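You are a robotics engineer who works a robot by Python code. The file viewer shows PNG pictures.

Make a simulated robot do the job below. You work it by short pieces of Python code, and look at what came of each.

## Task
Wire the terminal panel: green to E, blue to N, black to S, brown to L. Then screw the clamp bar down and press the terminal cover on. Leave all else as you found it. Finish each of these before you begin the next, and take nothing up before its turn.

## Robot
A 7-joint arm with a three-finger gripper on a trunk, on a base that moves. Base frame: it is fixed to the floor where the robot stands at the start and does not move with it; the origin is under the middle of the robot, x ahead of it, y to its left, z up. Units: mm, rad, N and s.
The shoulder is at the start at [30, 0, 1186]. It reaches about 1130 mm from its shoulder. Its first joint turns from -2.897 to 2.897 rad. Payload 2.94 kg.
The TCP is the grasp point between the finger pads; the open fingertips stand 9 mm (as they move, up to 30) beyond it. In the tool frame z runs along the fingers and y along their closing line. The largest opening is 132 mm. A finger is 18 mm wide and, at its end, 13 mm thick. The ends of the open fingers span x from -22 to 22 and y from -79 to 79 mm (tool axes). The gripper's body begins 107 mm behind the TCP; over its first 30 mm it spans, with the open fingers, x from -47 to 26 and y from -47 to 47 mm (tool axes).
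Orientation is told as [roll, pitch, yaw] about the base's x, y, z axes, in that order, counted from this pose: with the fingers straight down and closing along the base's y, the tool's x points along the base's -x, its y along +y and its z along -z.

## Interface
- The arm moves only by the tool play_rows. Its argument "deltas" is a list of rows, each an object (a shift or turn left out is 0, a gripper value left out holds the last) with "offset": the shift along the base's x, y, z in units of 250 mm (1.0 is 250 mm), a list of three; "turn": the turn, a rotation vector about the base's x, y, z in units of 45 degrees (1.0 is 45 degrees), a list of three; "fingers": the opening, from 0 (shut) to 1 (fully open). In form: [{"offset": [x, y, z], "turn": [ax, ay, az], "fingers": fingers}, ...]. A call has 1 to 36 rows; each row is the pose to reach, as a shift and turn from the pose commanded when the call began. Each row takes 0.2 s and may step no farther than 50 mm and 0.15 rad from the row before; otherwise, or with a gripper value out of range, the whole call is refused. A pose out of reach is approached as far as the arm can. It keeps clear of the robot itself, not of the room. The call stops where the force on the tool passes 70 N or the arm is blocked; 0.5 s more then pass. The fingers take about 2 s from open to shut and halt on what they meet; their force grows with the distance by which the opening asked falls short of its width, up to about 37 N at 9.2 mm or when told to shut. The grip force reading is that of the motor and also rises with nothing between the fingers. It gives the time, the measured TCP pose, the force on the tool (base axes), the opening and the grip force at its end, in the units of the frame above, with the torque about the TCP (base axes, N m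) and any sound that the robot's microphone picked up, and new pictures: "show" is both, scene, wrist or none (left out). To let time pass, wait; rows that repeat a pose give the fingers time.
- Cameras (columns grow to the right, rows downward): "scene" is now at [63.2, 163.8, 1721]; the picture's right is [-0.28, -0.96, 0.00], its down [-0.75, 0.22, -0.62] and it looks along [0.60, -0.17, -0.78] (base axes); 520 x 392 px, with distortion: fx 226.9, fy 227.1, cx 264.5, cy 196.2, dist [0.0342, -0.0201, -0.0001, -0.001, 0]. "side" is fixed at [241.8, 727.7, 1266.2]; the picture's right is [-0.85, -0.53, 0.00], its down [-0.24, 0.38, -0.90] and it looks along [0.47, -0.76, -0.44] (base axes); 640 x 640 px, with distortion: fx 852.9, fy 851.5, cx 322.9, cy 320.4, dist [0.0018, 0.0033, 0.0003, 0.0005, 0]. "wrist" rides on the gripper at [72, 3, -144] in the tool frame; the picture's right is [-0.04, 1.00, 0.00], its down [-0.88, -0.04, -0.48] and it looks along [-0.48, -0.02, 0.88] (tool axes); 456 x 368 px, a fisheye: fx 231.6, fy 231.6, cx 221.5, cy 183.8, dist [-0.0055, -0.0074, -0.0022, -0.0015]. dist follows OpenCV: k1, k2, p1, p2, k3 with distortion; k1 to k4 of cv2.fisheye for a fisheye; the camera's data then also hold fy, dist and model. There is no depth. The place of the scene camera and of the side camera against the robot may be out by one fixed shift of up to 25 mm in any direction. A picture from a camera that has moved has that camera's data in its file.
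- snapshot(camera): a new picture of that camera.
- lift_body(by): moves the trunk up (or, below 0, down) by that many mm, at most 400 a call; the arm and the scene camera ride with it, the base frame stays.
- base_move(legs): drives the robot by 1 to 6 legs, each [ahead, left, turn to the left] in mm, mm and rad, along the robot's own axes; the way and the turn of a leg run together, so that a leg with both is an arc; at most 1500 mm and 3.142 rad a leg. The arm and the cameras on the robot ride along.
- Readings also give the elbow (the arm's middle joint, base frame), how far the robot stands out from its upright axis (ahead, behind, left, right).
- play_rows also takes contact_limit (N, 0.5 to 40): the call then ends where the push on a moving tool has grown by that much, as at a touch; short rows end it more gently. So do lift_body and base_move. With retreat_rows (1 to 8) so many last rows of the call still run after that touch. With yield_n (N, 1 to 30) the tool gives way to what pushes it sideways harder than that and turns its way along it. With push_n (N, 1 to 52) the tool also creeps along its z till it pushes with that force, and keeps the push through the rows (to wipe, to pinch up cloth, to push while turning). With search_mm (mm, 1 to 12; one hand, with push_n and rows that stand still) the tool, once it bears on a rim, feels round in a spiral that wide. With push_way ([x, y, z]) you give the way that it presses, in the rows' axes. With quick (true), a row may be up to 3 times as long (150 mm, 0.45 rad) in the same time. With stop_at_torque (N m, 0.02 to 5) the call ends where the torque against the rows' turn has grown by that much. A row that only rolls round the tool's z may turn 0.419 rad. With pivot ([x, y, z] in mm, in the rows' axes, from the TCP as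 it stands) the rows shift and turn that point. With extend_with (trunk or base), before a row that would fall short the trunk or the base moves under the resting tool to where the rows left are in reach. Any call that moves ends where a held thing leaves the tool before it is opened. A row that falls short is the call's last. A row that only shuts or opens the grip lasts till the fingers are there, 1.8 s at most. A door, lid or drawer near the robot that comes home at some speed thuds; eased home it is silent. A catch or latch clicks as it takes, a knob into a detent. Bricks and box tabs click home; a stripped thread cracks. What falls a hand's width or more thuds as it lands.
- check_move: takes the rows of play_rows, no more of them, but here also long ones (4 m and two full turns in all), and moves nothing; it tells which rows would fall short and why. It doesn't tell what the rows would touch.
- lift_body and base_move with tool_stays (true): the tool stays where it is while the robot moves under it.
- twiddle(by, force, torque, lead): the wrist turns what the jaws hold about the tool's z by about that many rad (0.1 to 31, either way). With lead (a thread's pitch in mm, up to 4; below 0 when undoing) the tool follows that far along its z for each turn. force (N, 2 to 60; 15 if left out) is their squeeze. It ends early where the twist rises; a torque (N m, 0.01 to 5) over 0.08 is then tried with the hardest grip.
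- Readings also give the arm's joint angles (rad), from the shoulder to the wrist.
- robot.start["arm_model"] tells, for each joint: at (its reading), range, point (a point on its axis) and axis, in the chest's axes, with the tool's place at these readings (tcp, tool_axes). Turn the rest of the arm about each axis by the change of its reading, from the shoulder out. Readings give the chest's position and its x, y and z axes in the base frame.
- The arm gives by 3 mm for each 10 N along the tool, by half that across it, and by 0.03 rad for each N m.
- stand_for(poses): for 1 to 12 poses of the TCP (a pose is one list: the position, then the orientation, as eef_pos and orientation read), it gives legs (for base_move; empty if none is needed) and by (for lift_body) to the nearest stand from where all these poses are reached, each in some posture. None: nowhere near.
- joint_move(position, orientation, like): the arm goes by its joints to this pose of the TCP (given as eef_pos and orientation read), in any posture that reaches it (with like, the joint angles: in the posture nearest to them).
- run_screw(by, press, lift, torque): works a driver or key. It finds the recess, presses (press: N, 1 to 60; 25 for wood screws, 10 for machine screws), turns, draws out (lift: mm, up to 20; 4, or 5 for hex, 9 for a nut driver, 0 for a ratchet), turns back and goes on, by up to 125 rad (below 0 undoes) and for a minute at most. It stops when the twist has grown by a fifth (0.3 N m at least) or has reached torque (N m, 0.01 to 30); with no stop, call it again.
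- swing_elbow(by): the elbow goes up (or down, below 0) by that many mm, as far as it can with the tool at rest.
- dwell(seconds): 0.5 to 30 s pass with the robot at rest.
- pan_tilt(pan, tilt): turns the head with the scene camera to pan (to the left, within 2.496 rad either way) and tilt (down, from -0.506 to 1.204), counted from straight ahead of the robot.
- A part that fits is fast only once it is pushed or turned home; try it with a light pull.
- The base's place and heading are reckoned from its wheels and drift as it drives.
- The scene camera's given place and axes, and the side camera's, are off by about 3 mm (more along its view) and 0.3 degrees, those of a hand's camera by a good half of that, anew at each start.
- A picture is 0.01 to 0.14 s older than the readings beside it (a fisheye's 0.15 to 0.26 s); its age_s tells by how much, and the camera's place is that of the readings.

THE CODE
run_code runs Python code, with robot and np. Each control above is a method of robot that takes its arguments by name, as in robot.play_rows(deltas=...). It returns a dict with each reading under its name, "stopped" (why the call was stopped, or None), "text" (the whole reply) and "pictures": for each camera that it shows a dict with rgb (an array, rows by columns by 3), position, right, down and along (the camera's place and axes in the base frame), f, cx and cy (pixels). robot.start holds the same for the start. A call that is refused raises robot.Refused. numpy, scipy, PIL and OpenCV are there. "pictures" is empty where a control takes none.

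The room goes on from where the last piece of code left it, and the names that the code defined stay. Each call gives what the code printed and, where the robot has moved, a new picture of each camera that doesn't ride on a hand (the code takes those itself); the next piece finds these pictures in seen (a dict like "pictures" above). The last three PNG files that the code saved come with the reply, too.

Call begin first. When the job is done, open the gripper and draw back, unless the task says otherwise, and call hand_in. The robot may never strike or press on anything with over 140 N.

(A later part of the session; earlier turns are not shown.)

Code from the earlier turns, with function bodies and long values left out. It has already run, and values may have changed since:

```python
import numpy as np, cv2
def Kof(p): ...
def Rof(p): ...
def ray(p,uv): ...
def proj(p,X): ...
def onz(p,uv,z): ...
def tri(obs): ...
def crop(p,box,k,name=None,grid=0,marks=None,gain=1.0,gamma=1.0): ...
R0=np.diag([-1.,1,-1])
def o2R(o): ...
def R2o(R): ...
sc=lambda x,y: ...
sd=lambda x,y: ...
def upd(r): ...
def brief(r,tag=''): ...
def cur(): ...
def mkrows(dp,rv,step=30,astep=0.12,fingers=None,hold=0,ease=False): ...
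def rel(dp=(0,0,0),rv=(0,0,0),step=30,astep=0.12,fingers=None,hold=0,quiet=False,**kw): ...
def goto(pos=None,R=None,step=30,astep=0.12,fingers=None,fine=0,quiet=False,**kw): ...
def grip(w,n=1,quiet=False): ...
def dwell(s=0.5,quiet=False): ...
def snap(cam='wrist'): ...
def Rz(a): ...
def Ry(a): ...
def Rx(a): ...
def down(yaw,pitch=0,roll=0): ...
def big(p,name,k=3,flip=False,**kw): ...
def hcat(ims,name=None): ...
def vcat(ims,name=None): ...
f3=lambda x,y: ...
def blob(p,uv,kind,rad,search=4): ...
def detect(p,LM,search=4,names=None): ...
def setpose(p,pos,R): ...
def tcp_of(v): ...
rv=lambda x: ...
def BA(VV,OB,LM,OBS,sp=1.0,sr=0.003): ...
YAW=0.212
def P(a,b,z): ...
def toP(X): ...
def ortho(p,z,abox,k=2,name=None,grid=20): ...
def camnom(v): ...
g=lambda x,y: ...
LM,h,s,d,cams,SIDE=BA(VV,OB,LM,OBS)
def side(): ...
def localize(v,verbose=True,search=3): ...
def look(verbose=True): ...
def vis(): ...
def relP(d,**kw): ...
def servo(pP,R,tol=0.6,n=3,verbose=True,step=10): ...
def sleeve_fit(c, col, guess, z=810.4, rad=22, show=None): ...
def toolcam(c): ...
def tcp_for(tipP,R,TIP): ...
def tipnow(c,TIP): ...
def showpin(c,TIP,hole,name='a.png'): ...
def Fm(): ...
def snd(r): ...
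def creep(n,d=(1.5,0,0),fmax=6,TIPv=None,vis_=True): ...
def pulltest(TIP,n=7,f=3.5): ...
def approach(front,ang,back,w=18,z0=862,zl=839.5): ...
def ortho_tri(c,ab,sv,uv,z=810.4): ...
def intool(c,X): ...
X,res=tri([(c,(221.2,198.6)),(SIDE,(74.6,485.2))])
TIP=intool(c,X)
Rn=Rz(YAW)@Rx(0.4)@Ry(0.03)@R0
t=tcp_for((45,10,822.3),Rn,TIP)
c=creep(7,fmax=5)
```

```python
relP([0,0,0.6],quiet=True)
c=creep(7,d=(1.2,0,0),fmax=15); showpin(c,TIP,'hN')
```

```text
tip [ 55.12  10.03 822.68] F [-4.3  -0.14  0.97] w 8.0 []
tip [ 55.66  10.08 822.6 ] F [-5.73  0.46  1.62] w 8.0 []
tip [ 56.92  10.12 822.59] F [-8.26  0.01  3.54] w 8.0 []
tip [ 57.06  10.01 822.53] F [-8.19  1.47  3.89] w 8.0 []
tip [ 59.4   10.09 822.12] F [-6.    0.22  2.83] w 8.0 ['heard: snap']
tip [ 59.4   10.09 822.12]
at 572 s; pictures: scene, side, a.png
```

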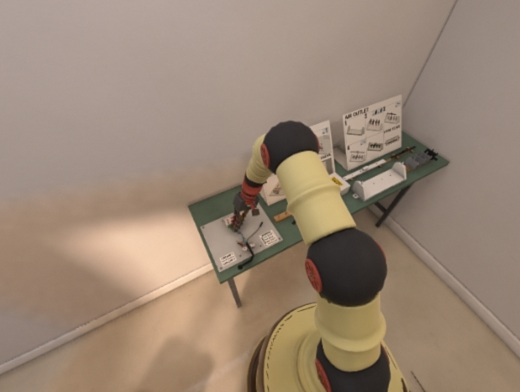

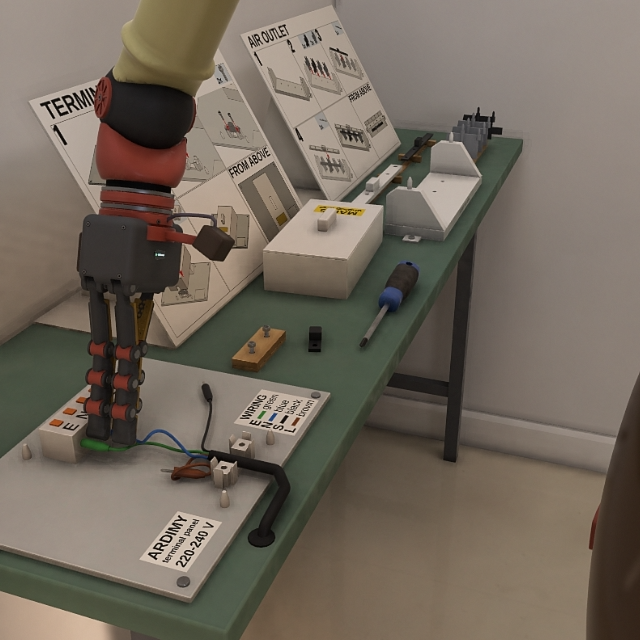

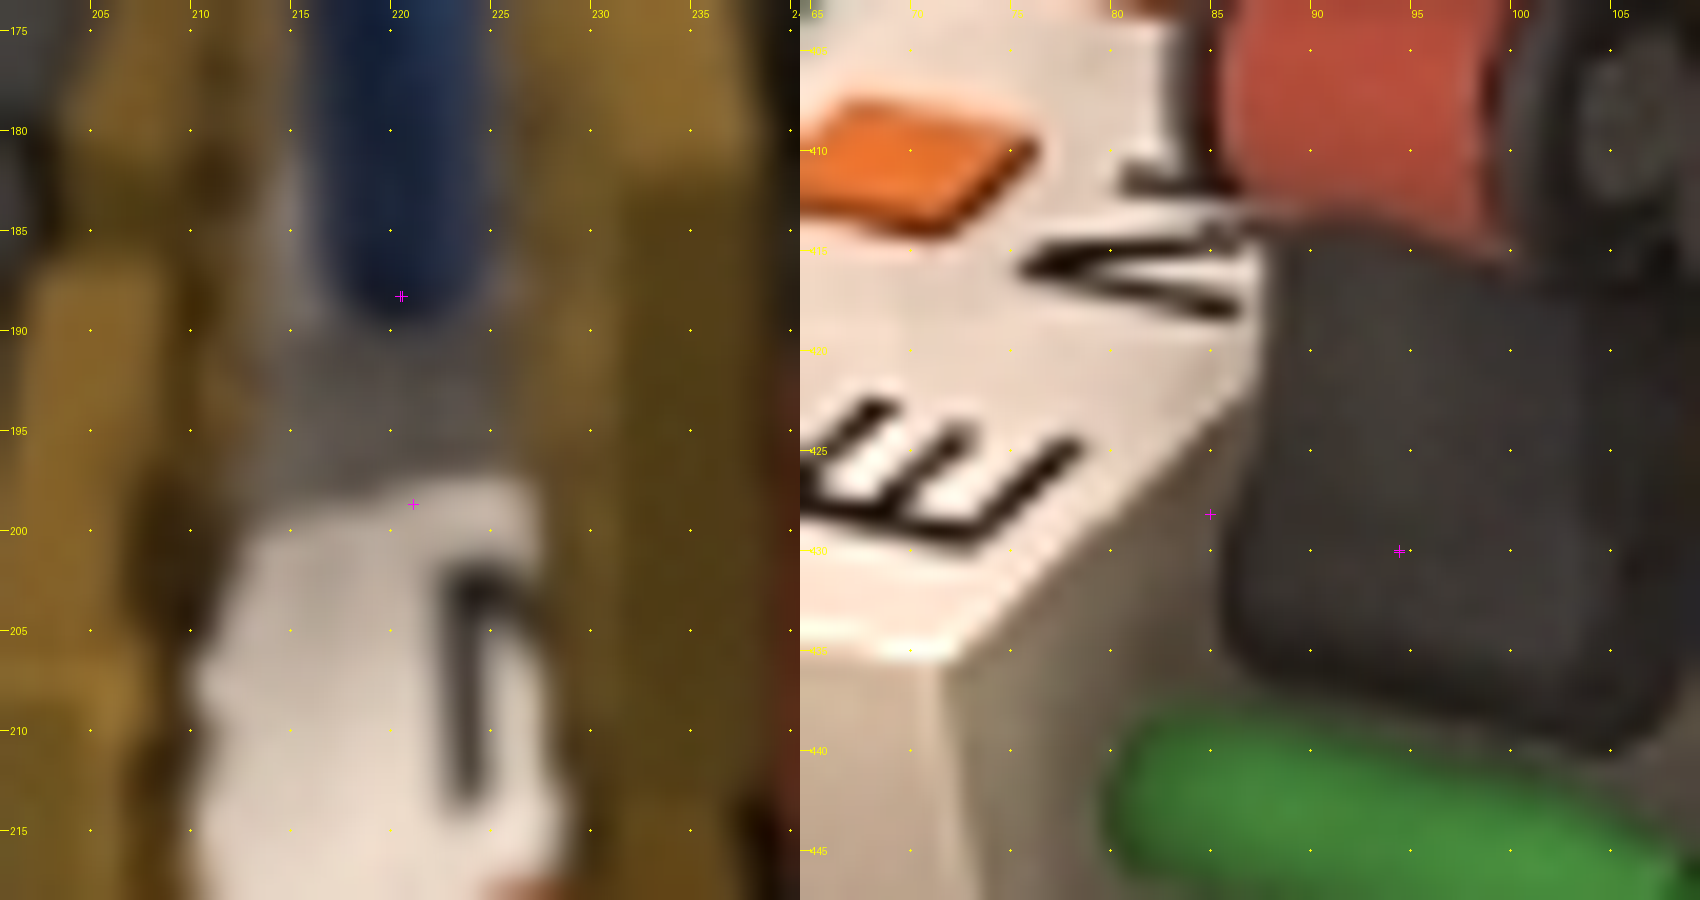

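```python
ok=pulltest(TIP,n=10); print(ok)
def release():
    relP((0.6,0,0),quiet=True); grip(13,1); relP((-1.5,0,0),quiet=True)
    p,R=cur(); rel(-R[:,2]*30,step=5); print(Fm())
if ok:
    release()
    grip(30,1,True)
    goto(P(-8,-95,870),down(YAW-0.9),quiet=True,step=20); dwell(.5,True)
    c=look(); sv=side()
    hcat([ortho(c,810.4,(-65,55,-135,40),5,grid=10),crop(sv,(60,370,260,490),5,grid=10)],'a.png')
    print(sleeve_fit(c,'k',(0,-98),rad=19))
```

```text
pull tip [ 59.43  10.12 822.06] F [-4.85  0.44  2.16] []
pull tip [ 59.42  10.09 822.21] F [-3.02 -0.84  1.17] []
pull tip [ 59.41  10.12 822.23] F [-1.08  0.67 -0.22] []
pull tip [ 59.42  10.17 822.12] F [ 2.32  1.7  -0.76] []
pull tip [ 59.41  10.16 822.1 ] F [ 2.73 -0.84 -1.59] []
pull tip [ 59.41  10.18 822.14] F [ 3.27 -0.63 -2.28] []
pull tip [ 59.32  10.17 822.16] F [ 5.58 -0.27 -3.  ] []
True
 t 603.7 pos [730.6, 271.9, 845.3] ori [0.393, 0.022, 0.218] F [0.2, -0.2, 0.8] T [0.03, -0.03, -0.02] w 12.6 gf 0.1 stop None ['mean force: [0.97, -0.37, -0.26]', "joints allow a turn about the tool's z of: [3.665, -2.443]"]
 t 606.3 pos [729.6, 260.5, 872.9] ori [0.393, 0.022, 0.218] F [-0.5, 0.8, 0.3] T [-0.03, 0.01, 0.0] w 12.6 gf 0.2 stop None ["joints allow a turn about the tool's z of: [3.665, -2.443]"]
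[-0.32 -0.02  0.24]
loc n 11 tcp(panel) [ -7.11 -95.93 868.36] ori [  -0.2    3.6 -898.1] corr [ 0.55  0.49 -0.06  0.31 -0.15 -0.39] vs read [-0.85 -0.67  0.66]
(array([ -6.79, -99.93]), array([-0.59,  0.81]), np.float64(-13.788598200771537), np.float64(14.87378643904679), np.float64(-4.307402120441165), np.float64(4.102466092151169))
at 613 s; pictures: scene, side, a.png
```

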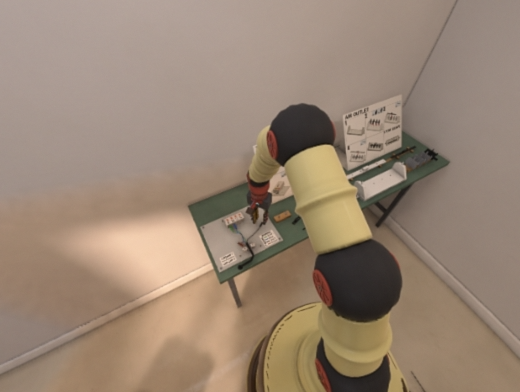

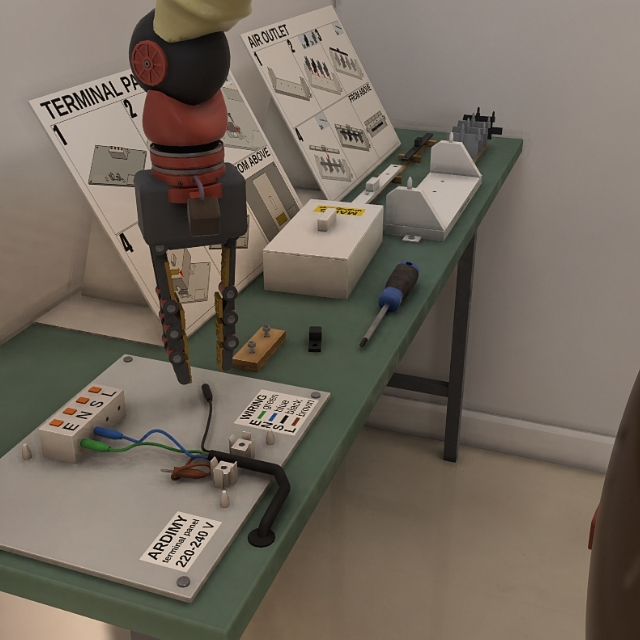

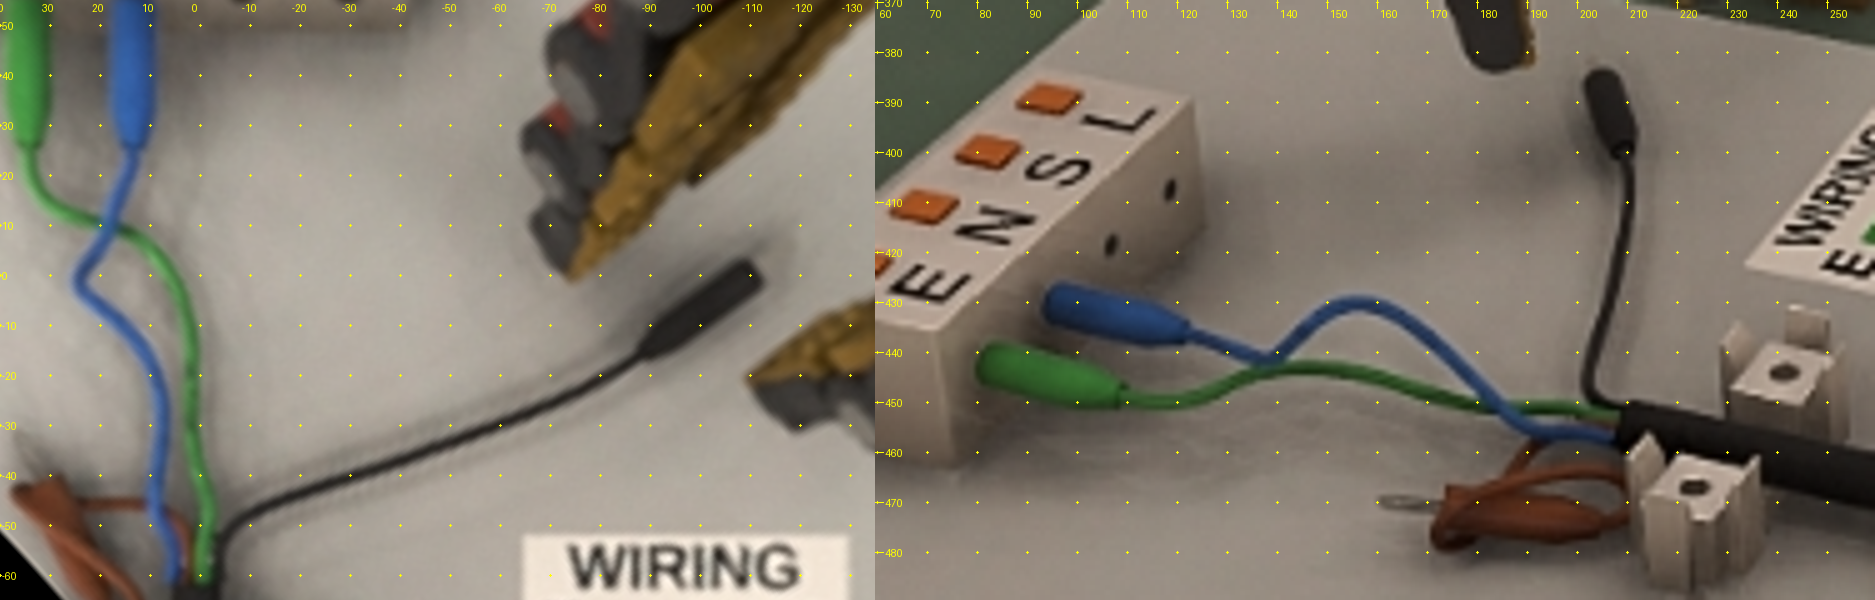

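```python
c=approach((0.8,-110.4),-0.94,22.3)
print(sleeve_fit(c,'k',(-6,-100),rad=15))
r=relP([0,0,-5],step=1,contact_limit=3); dwell(.5)
c=look(); a0=crop(c,(180,110,260,220),7,gamma=.7)
grip(0,1); dwell(.5,True); cg=look(); a1=crop(cg,(180,110,260,220),7,gamma=.7)
relP([0,0,14],step=3,quiet=True); dwell(.5); c=look()
hcat([a0,a1,crop(c,(180,110,260,220),7,gamma=.7)],'a.png')
```

```text
servo n 11 at [-11.71 -92.27 861.94] err [ 0.88  0.3  -0.06] rot err [-2.8 -4.8  3.2] iters 1
servo n 9 at [-12.95 -92.7  838.95] err [-0.35 -0.13 -0.55] rot err [0.9 3.2 2.8] iters 1
(array([ -7.3 , -99.49]), array([-0.61,  0.79]), np.float64(-14.460036313792791), np.float64(14.326963972174996), np.float64(-4.095571840994918), np.float64(3.8678474887648533))
 t 636.9 pos [711.6, 173.6, 835.1] ori [0.003, -0.002, -0.732] F [-1.1, -0.6, 0.6] T [0.0, 0.03, 0.04] w 17.4 gf 0.0 stop None ["joints allow a turn about the tool's z of: [2.094, -3.665]"]
 t 637.5 pos [711.6, 173.6, 835.2] ori [0.003, -0.002, -0.732] F [0.0, -0.1, 0.6] T [0.01, 0.01, -0.01] w 17.4 gf 0.1 stop None ['mean force: [-0.25, -0.33, -0.04]']
loc n 9 tcp(panel) [-13.32 -91.19 835.34] ori [   1.1   -3.8 -943.1] corr [-0.01  0.09  0.11  0.21 -0.44  0.33] vs read [-0.38 -1.05  0.14]
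 t 641.4 pos [711.2, 174.5, 835.3] ori [0.001, -0.002, -0.732] F [-0.7, -0.2, 0.1] T [0.01, -0.01, 0.0] w 8.6 gf 34.9 stop None ['mean force: [-0.24, -0.16, 0.34]', "joints allow a turn about the tool's z of: [2.094, -3.665]"]
loc n 9 tcp(panel) [-13.48 -91.01 834.59] ori [  -0.7   -2.  -942.5] corr [-0.77  0.16 -0.13  0.34 -0.35 -1.08] vs read [-0.35 -1.84 -0.71]
 t 646.9 pos [710.3, 172.7, 848.7] ori [0.001, -0.002, -0.732] F [-0.4, 0.1, -0.4] T [0.01, 0.02, 0.0] w 8.6 gf 36.6 stop None ['mean force: [-0.51, 0.72, 0.15]']
loc n 10 tcp(panel) [-13.4  -91.62 848.92] ori [  -0.5   -3.2 -943.3] corr [-0.37  0.66  0.4   0.46 -0.17 -0.75] vs read [ 1.   -0.87  0.22]
at 647 s; pictures: scene, side, a.png
```

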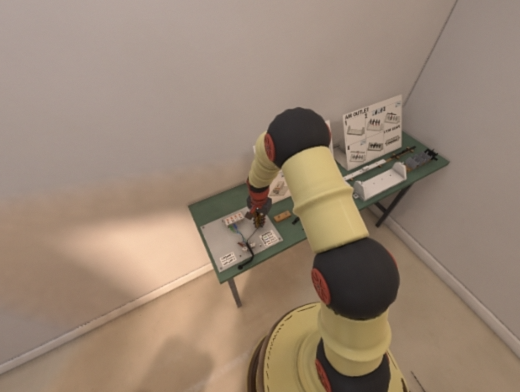

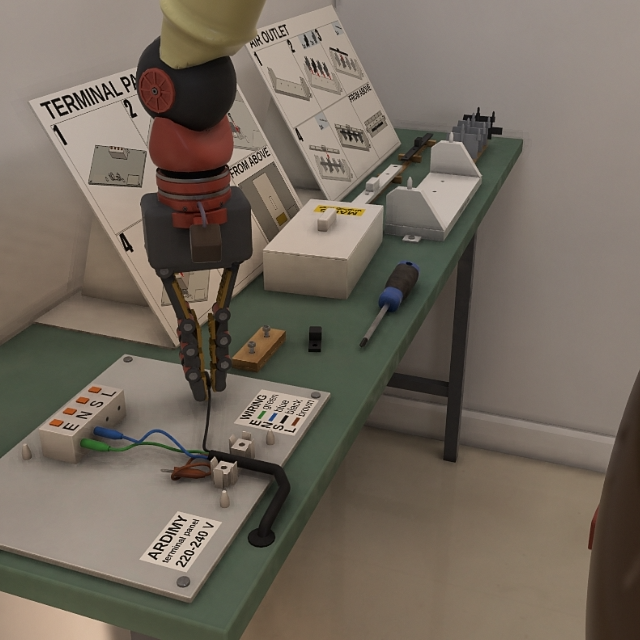

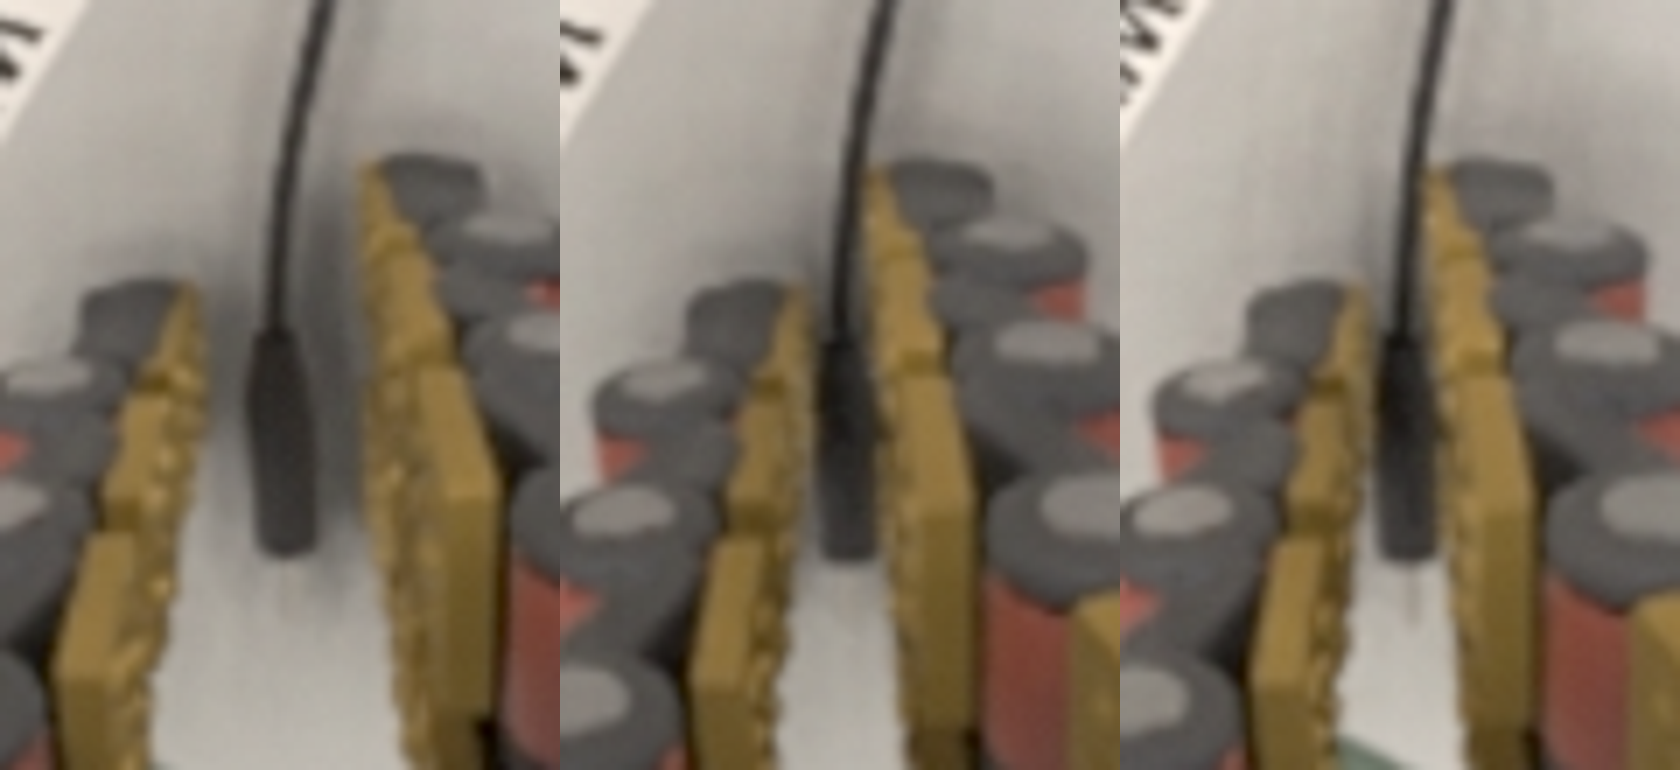

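```python
goto(P(-12,-62,848),down(YAW+0.5),step=6,astep=0.08,quiet=True); dwell(.5)
c=look(); TIP=np.array([-33.5,0,23.5]); showpin(c,TIP,'hS')
```

```text
t 654.9 pos [707.2, 201.9, 847.5] ori [0.002, 0.005, 0.716] F [-0.4, 0.2, -0.1] T [0.01, 0.03, -0.03] w 8.6 gf 36.9 stop None ['mean force: [-0.16, -0.05, -0.29]']
loc n 12 tcp(panel) [-10.56 -61.98 847.85] ori [  0.2   4.9 504. ] corr [ 0.14 -0.01 -0.78 -0.85  1.26  0.51] vs read [ 0.72 -0.44  0.35]
tip [ 18.67 -45.86 824.18]
at 658 s; pictures: scene, side, a.png
```

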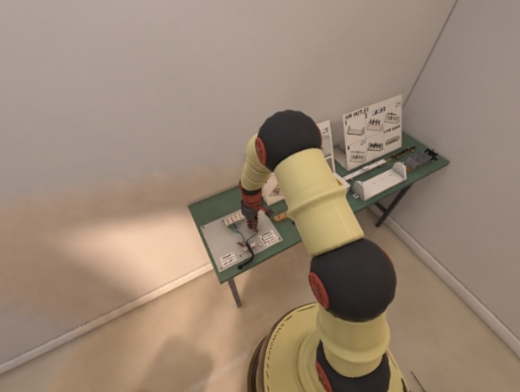

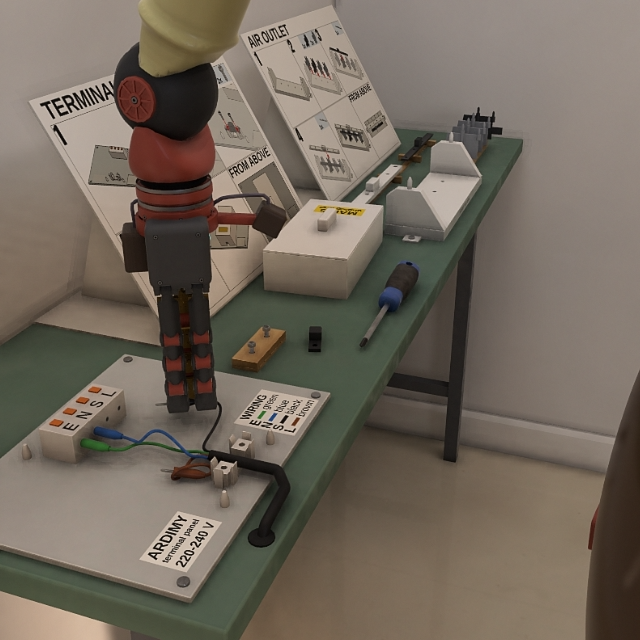

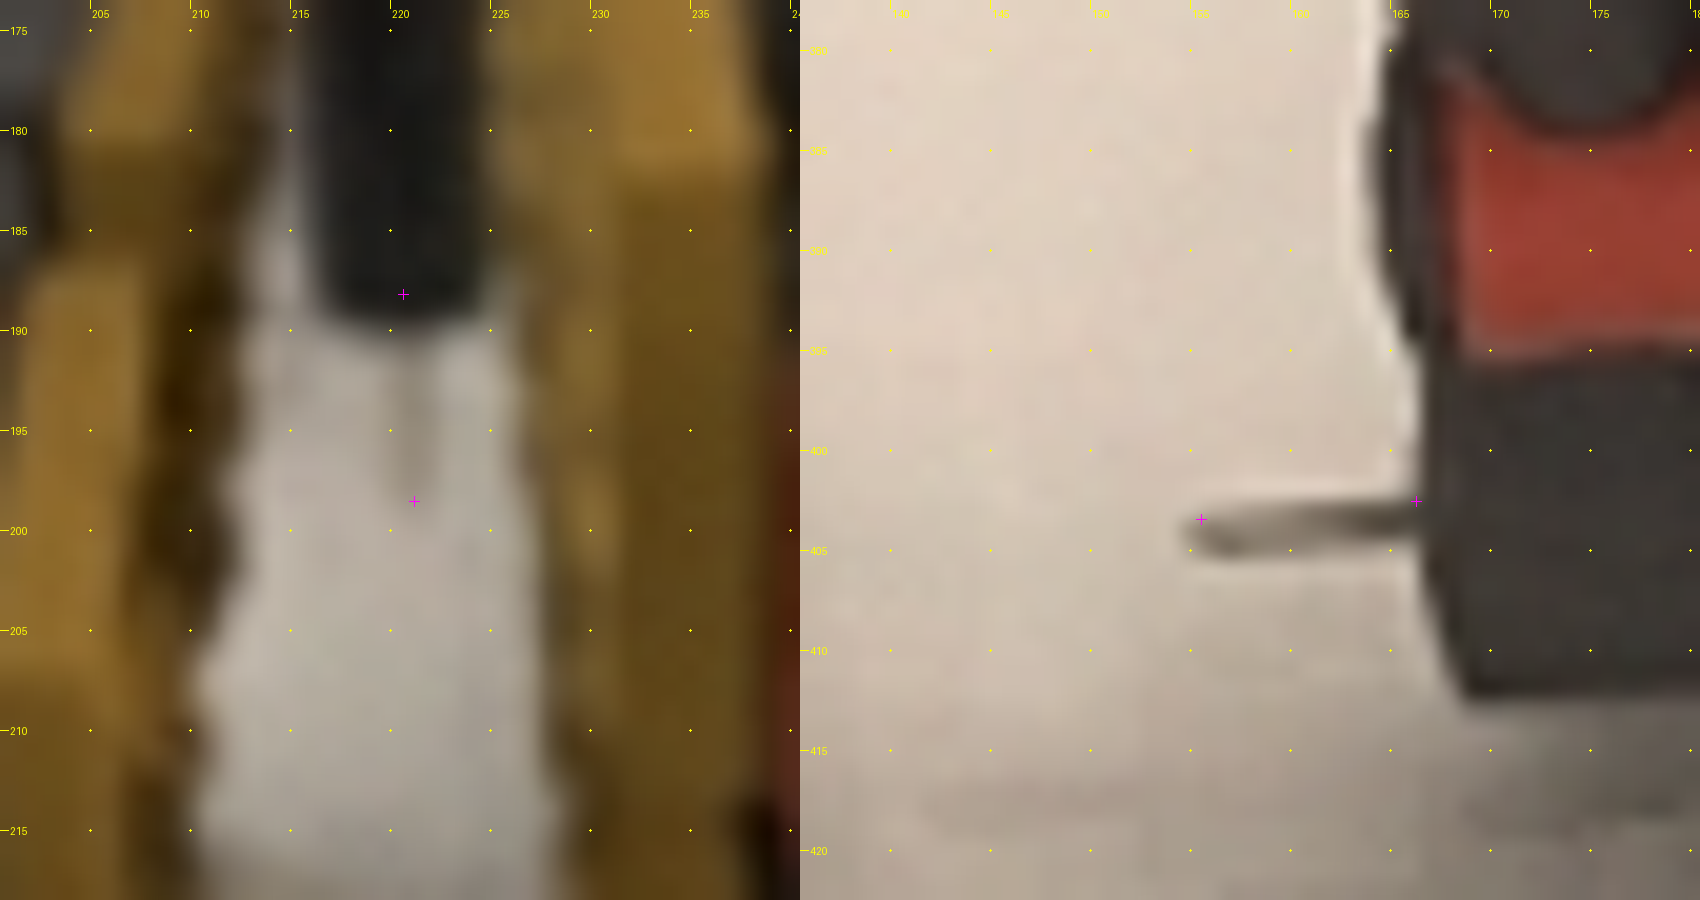

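```python
X,res=tri([(c,(221.1,199.0)),(SIDE,(154.6,404.1))]); TIP=intool(c,X); print(TIP,res)
Rn=Rz(YAW)@Rx(0.4)@R0
t=tcp_for((44.5,-10,822.4),Rn,TIP); print(t)
goto(P(t[0]-4,t[1]-14,t[2]+6),Rn,step=6,astep=0.08,quiet=True); print(Fm())
goto(P(*t),Rn,step=3,quiet=True,contact_limit=5); print(Fm())
c=servo(t,Rn,tol=0.5,n=4); print(Fm()); showpin(c,TIP,'hS'); big(c,'b.png',3)
```

```text
[-34.44  -0.14  24.22] [array([-0. ,  0.1]), array([0.1, 0. ])]
[ 10.06 -19.3  844.76]
[ 0.01  0.09 -0.23]
[ 0.   -0.08 -0.27]
servo n 10 at [  9.34 -19.24 844.64] err [-0.72  0.06 -0.12] rot err [-3.5  2.4  7.9] iters 4
[ 0.07 -0.57 -0.22]
tip [ 43.92 -10.14 822.41]
at 685 s; pictures: scene, side, a.png, b.png
```

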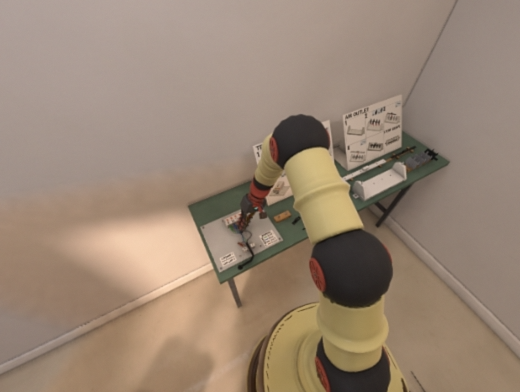

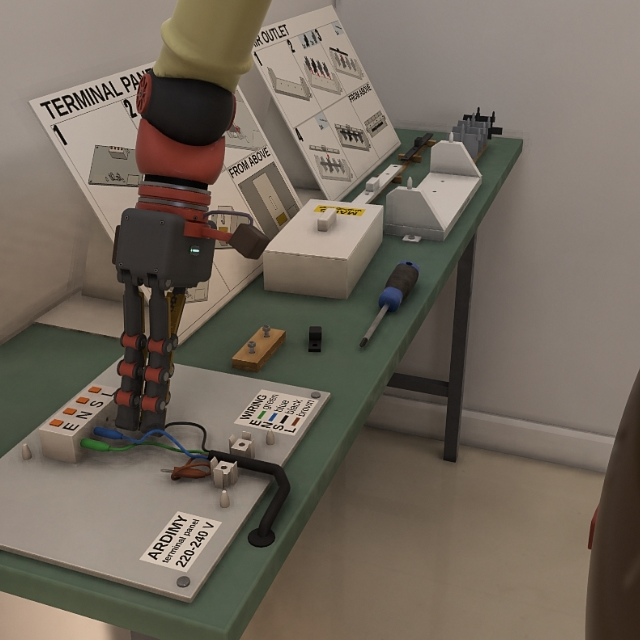

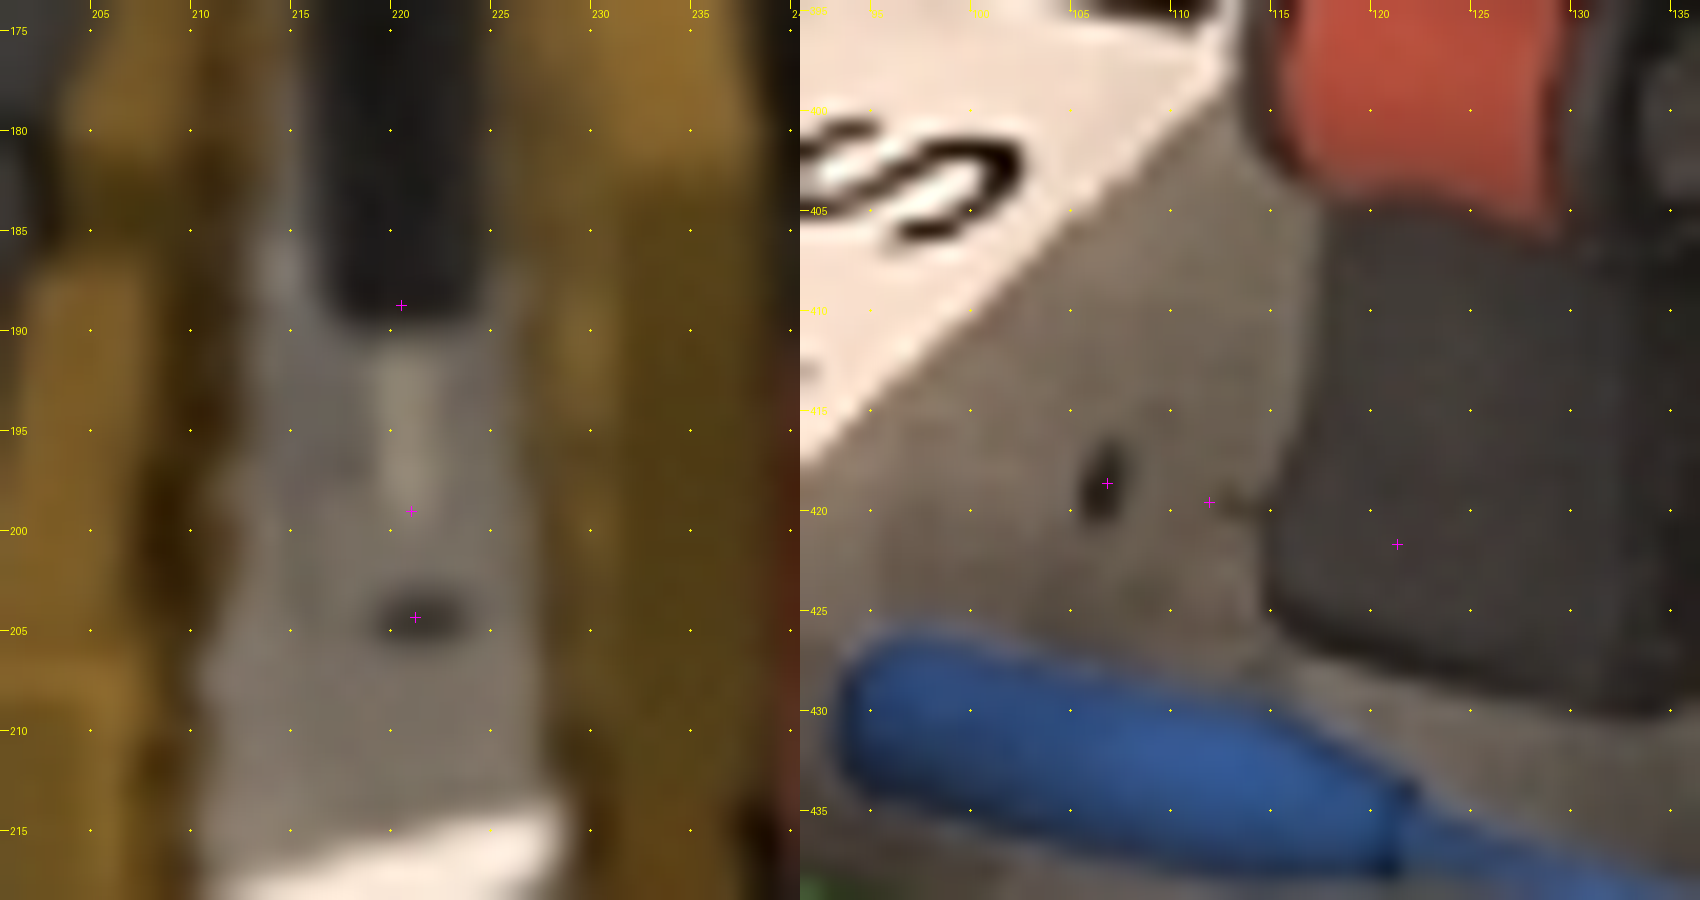

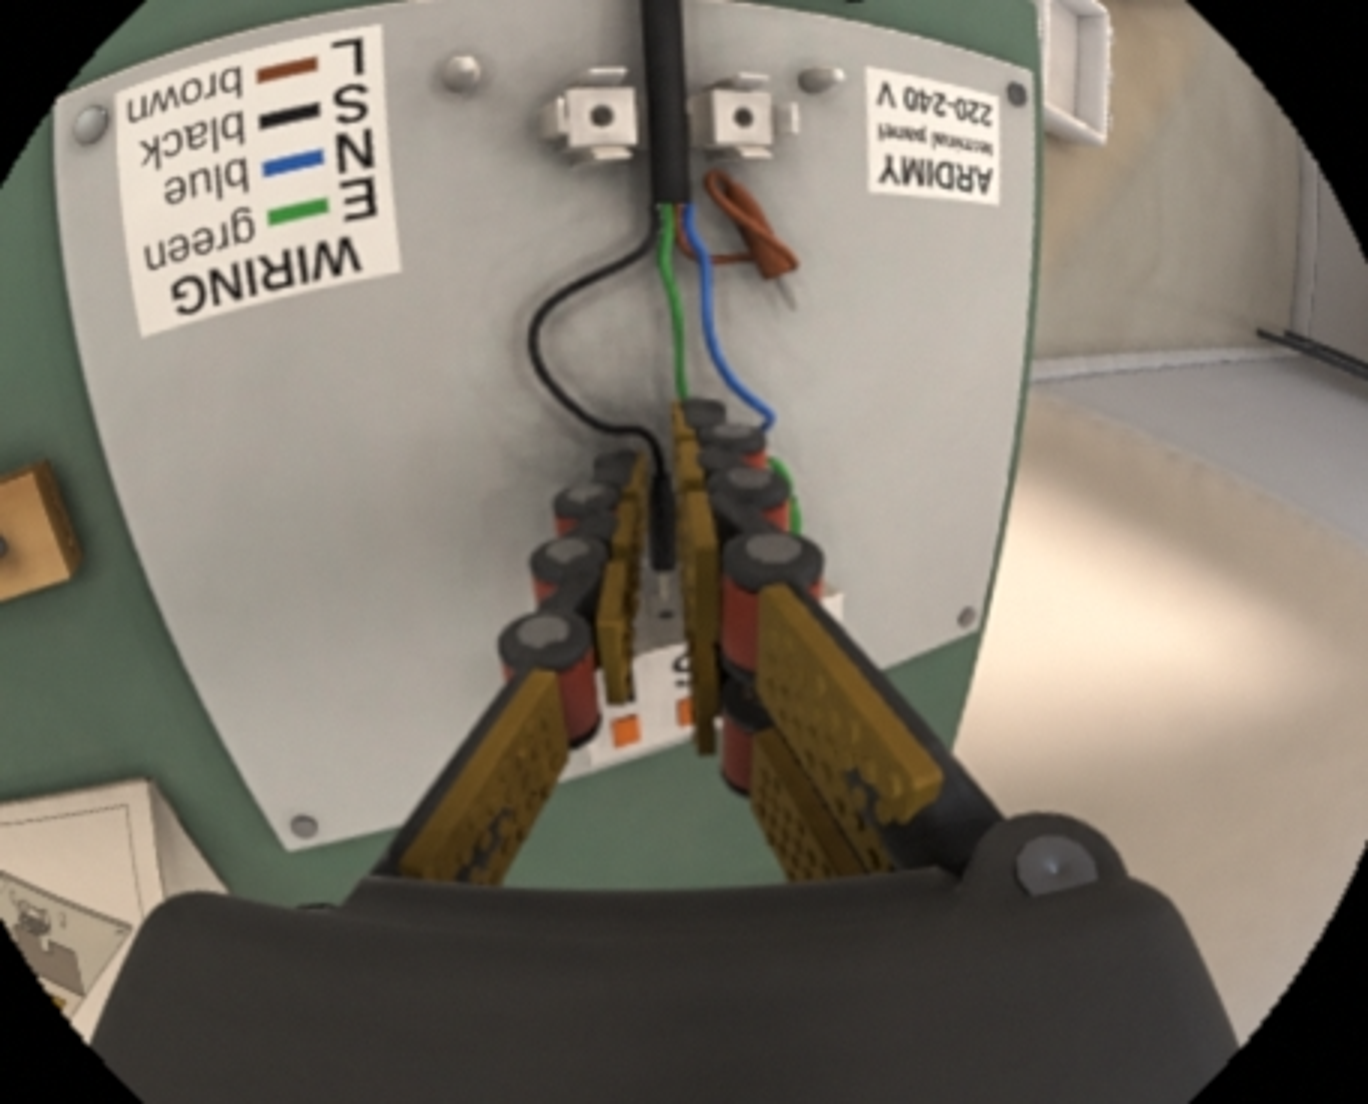

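```python
c=creep(8,d=(1.5,0.03,0.04),fmax=5)
if tipnow(c,TIP)[0]>53.5: c=creep(7,d=(1.2,0,0.05),fmax=15)
showpin(c,TIP,'hS')
```

```text
tip [ 45.75 -10.03 821.87] F [ 0.29  0.16 -0.19] w 8.6 []
tip [ 46.35 -10.08 822.5 ] F [ 0.17 -0.39 -0.06] w 8.6 []
tip [ 48.34  -9.8  822.2 ] F [ 0.53  0.13 -0.17] w 8.6 []
tip [ 49.65 -10.11 823.12] F [ 0.28 -0.15  0.19] w 8.6 []
tip [ 51.35 -10.05 821.96] F [-1.31  1.07  1.75] w 8.6 []
tip [ 52.18 -10.04 821.92] F [-2.23 -0.78  2.33] w 8.6 []
tip [ 52.66  -9.97 822.23] F [-2.35 -1.39  0.03] w 8.6 []
tip [ 54.58  -9.95 822.6 ] F [-3.31 -0.86  0.66] w 8.6 []
tip [ 55.66  -9.93 822.47] F [-5.72 -0.02  3.63] w 8.6 []
tip [ 56.03  -9.94 822.51] F [-6.23 -2.74  1.44] w 8.6 []
tip [ 56.76  -9.92 822.4 ] F [-8.5  -1.7   4.03] w 8.6 []
tip [ 58.49  -9.97 822.27] F [-5.42 -1.36  1.24] w 8.6 []
tip [ 59.48  -9.9  822.4 ] F [-6.03 -1.58  1.4 ] w 8.6 ['heard: snap']
tip [ 59.48  -9.9  822.4 ]
at 737 s; pictures: scene, side, a.png
```

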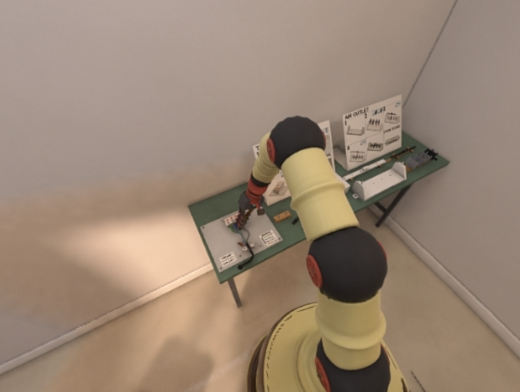

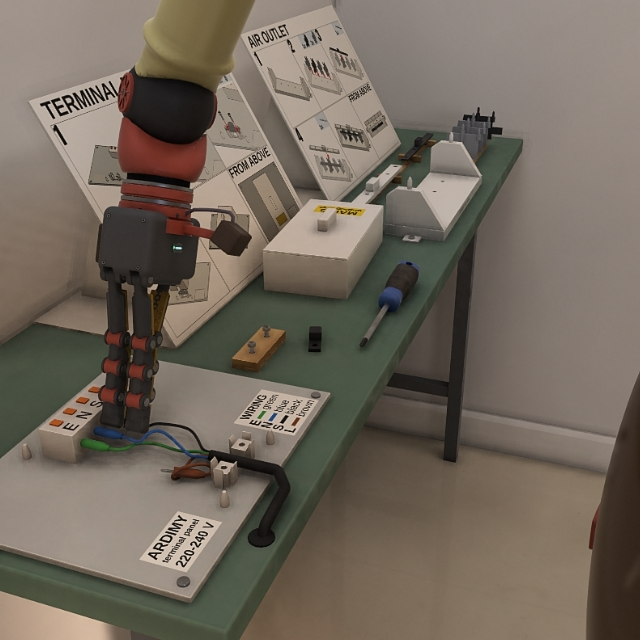

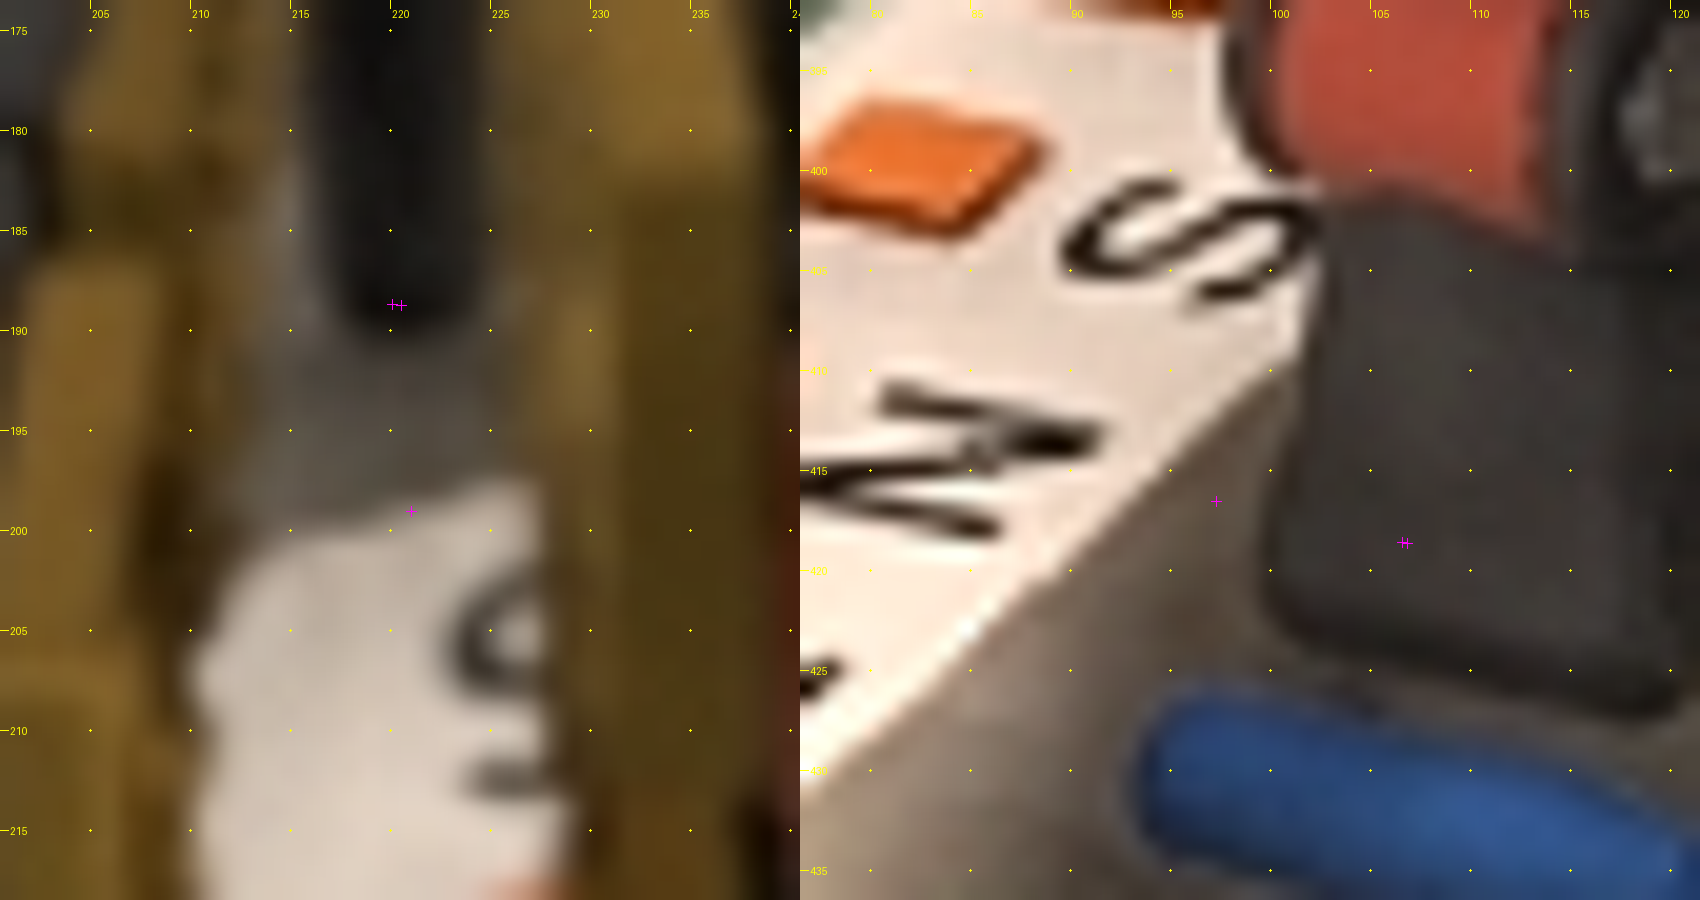

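```python
ok=pulltest(TIP,n=10,f=3); print(ok)
if ok:
    release(); grip(60,1,True)
    TV=[]
    for pos,yaw in [((-20,32,866),0.45),((-45,50,866),1.9),((-55,30,866),-1.1)]:
        goto(P(*pos),down(YAW+yaw),quiet=True); dwell(.5,True); TV.append(look())
    hcat([ortho(v,812,(-80,-20,-10,50),10,grid=10) for v in TV],'a.png')
    crop(seen['side'],(145,440,225,495),18,'b.png',gamma=0.7,grid=5)
    big(TV[0],'c.png',3)
```

```text
pull tip [ 59.51  -9.96 822.42] F [-3.2  -1.89  0.52] []
pull tip [ 59.53  -9.93 822.35] F [-3.58 -1.24  2.65] []
pull tip [ 59.53  -9.91 822.28] F [-1.28 -2.02 -0.02] []
pull tip [ 59.52  -9.86 822.25] F [ 0.03 -1.29 -0.65] []
pull tip [ 59.52  -9.86 822.45] F [ 2.58 -2.49 -1.67] []
pull tip [ 59.55  -9.83 822.49] F [ 2.77 -2.32 -1.52] []
pull tip [ 58.77  -9.81 822.43] F [ 5.89 -2.3  -3.13] []
True
 t 767.4 pos [732.2, 250.8, 844.9] ori [0.397, -0.005, 0.203] F [0.3, -0.9, -0.3] T [0.01, -0.02, 0.04] w 12.6 gf 0.0 stop None ['mean force: [0.73, -0.12, 0.55]', "joints allow a turn about the tool's z of: [3.665, -2.269]"]
 t 769.8 pos [732.5, 240.3, 873.0] ori [0.397, -0.005, 0.203] F [-0.1, -0.3, -0.3] T [-0.03, 0.04, -0.05] w 12.6 gf 0.1 stop None ["joints allow a turn about the tool's z of: [3.665, -2.269]"]
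[0.38 0.14 0.09]
loc n 11 tcp(panel) [-20.65  32.23 865.54] ori [  1.3  -0.2 446.4] corr [ 0.97  0.71 -0.28  0.18  0.58  0.56] vs read [ 0.67  0.68 -0.26]
loc n 10 tcp(panel) [-44.33  50.27 866.33] ori [  -5.8   -0.  1904.2] corr [ 0.94  0.14  0.9   1.46 -0.81 -1.75] vs read [0.49 0.06 1.03]
loc n 4 tcp(panel) [-53.86  29.69 867.28] ori [    1.6    -1.4 -1101.4] corr [ 0.38  1.22  0.03 -0.11 -0.4  -1.29] vs read [ 0.77 -1.05 -1.52]
at 790 s; pictures: scene, side, a.png, b.png, c.png
```

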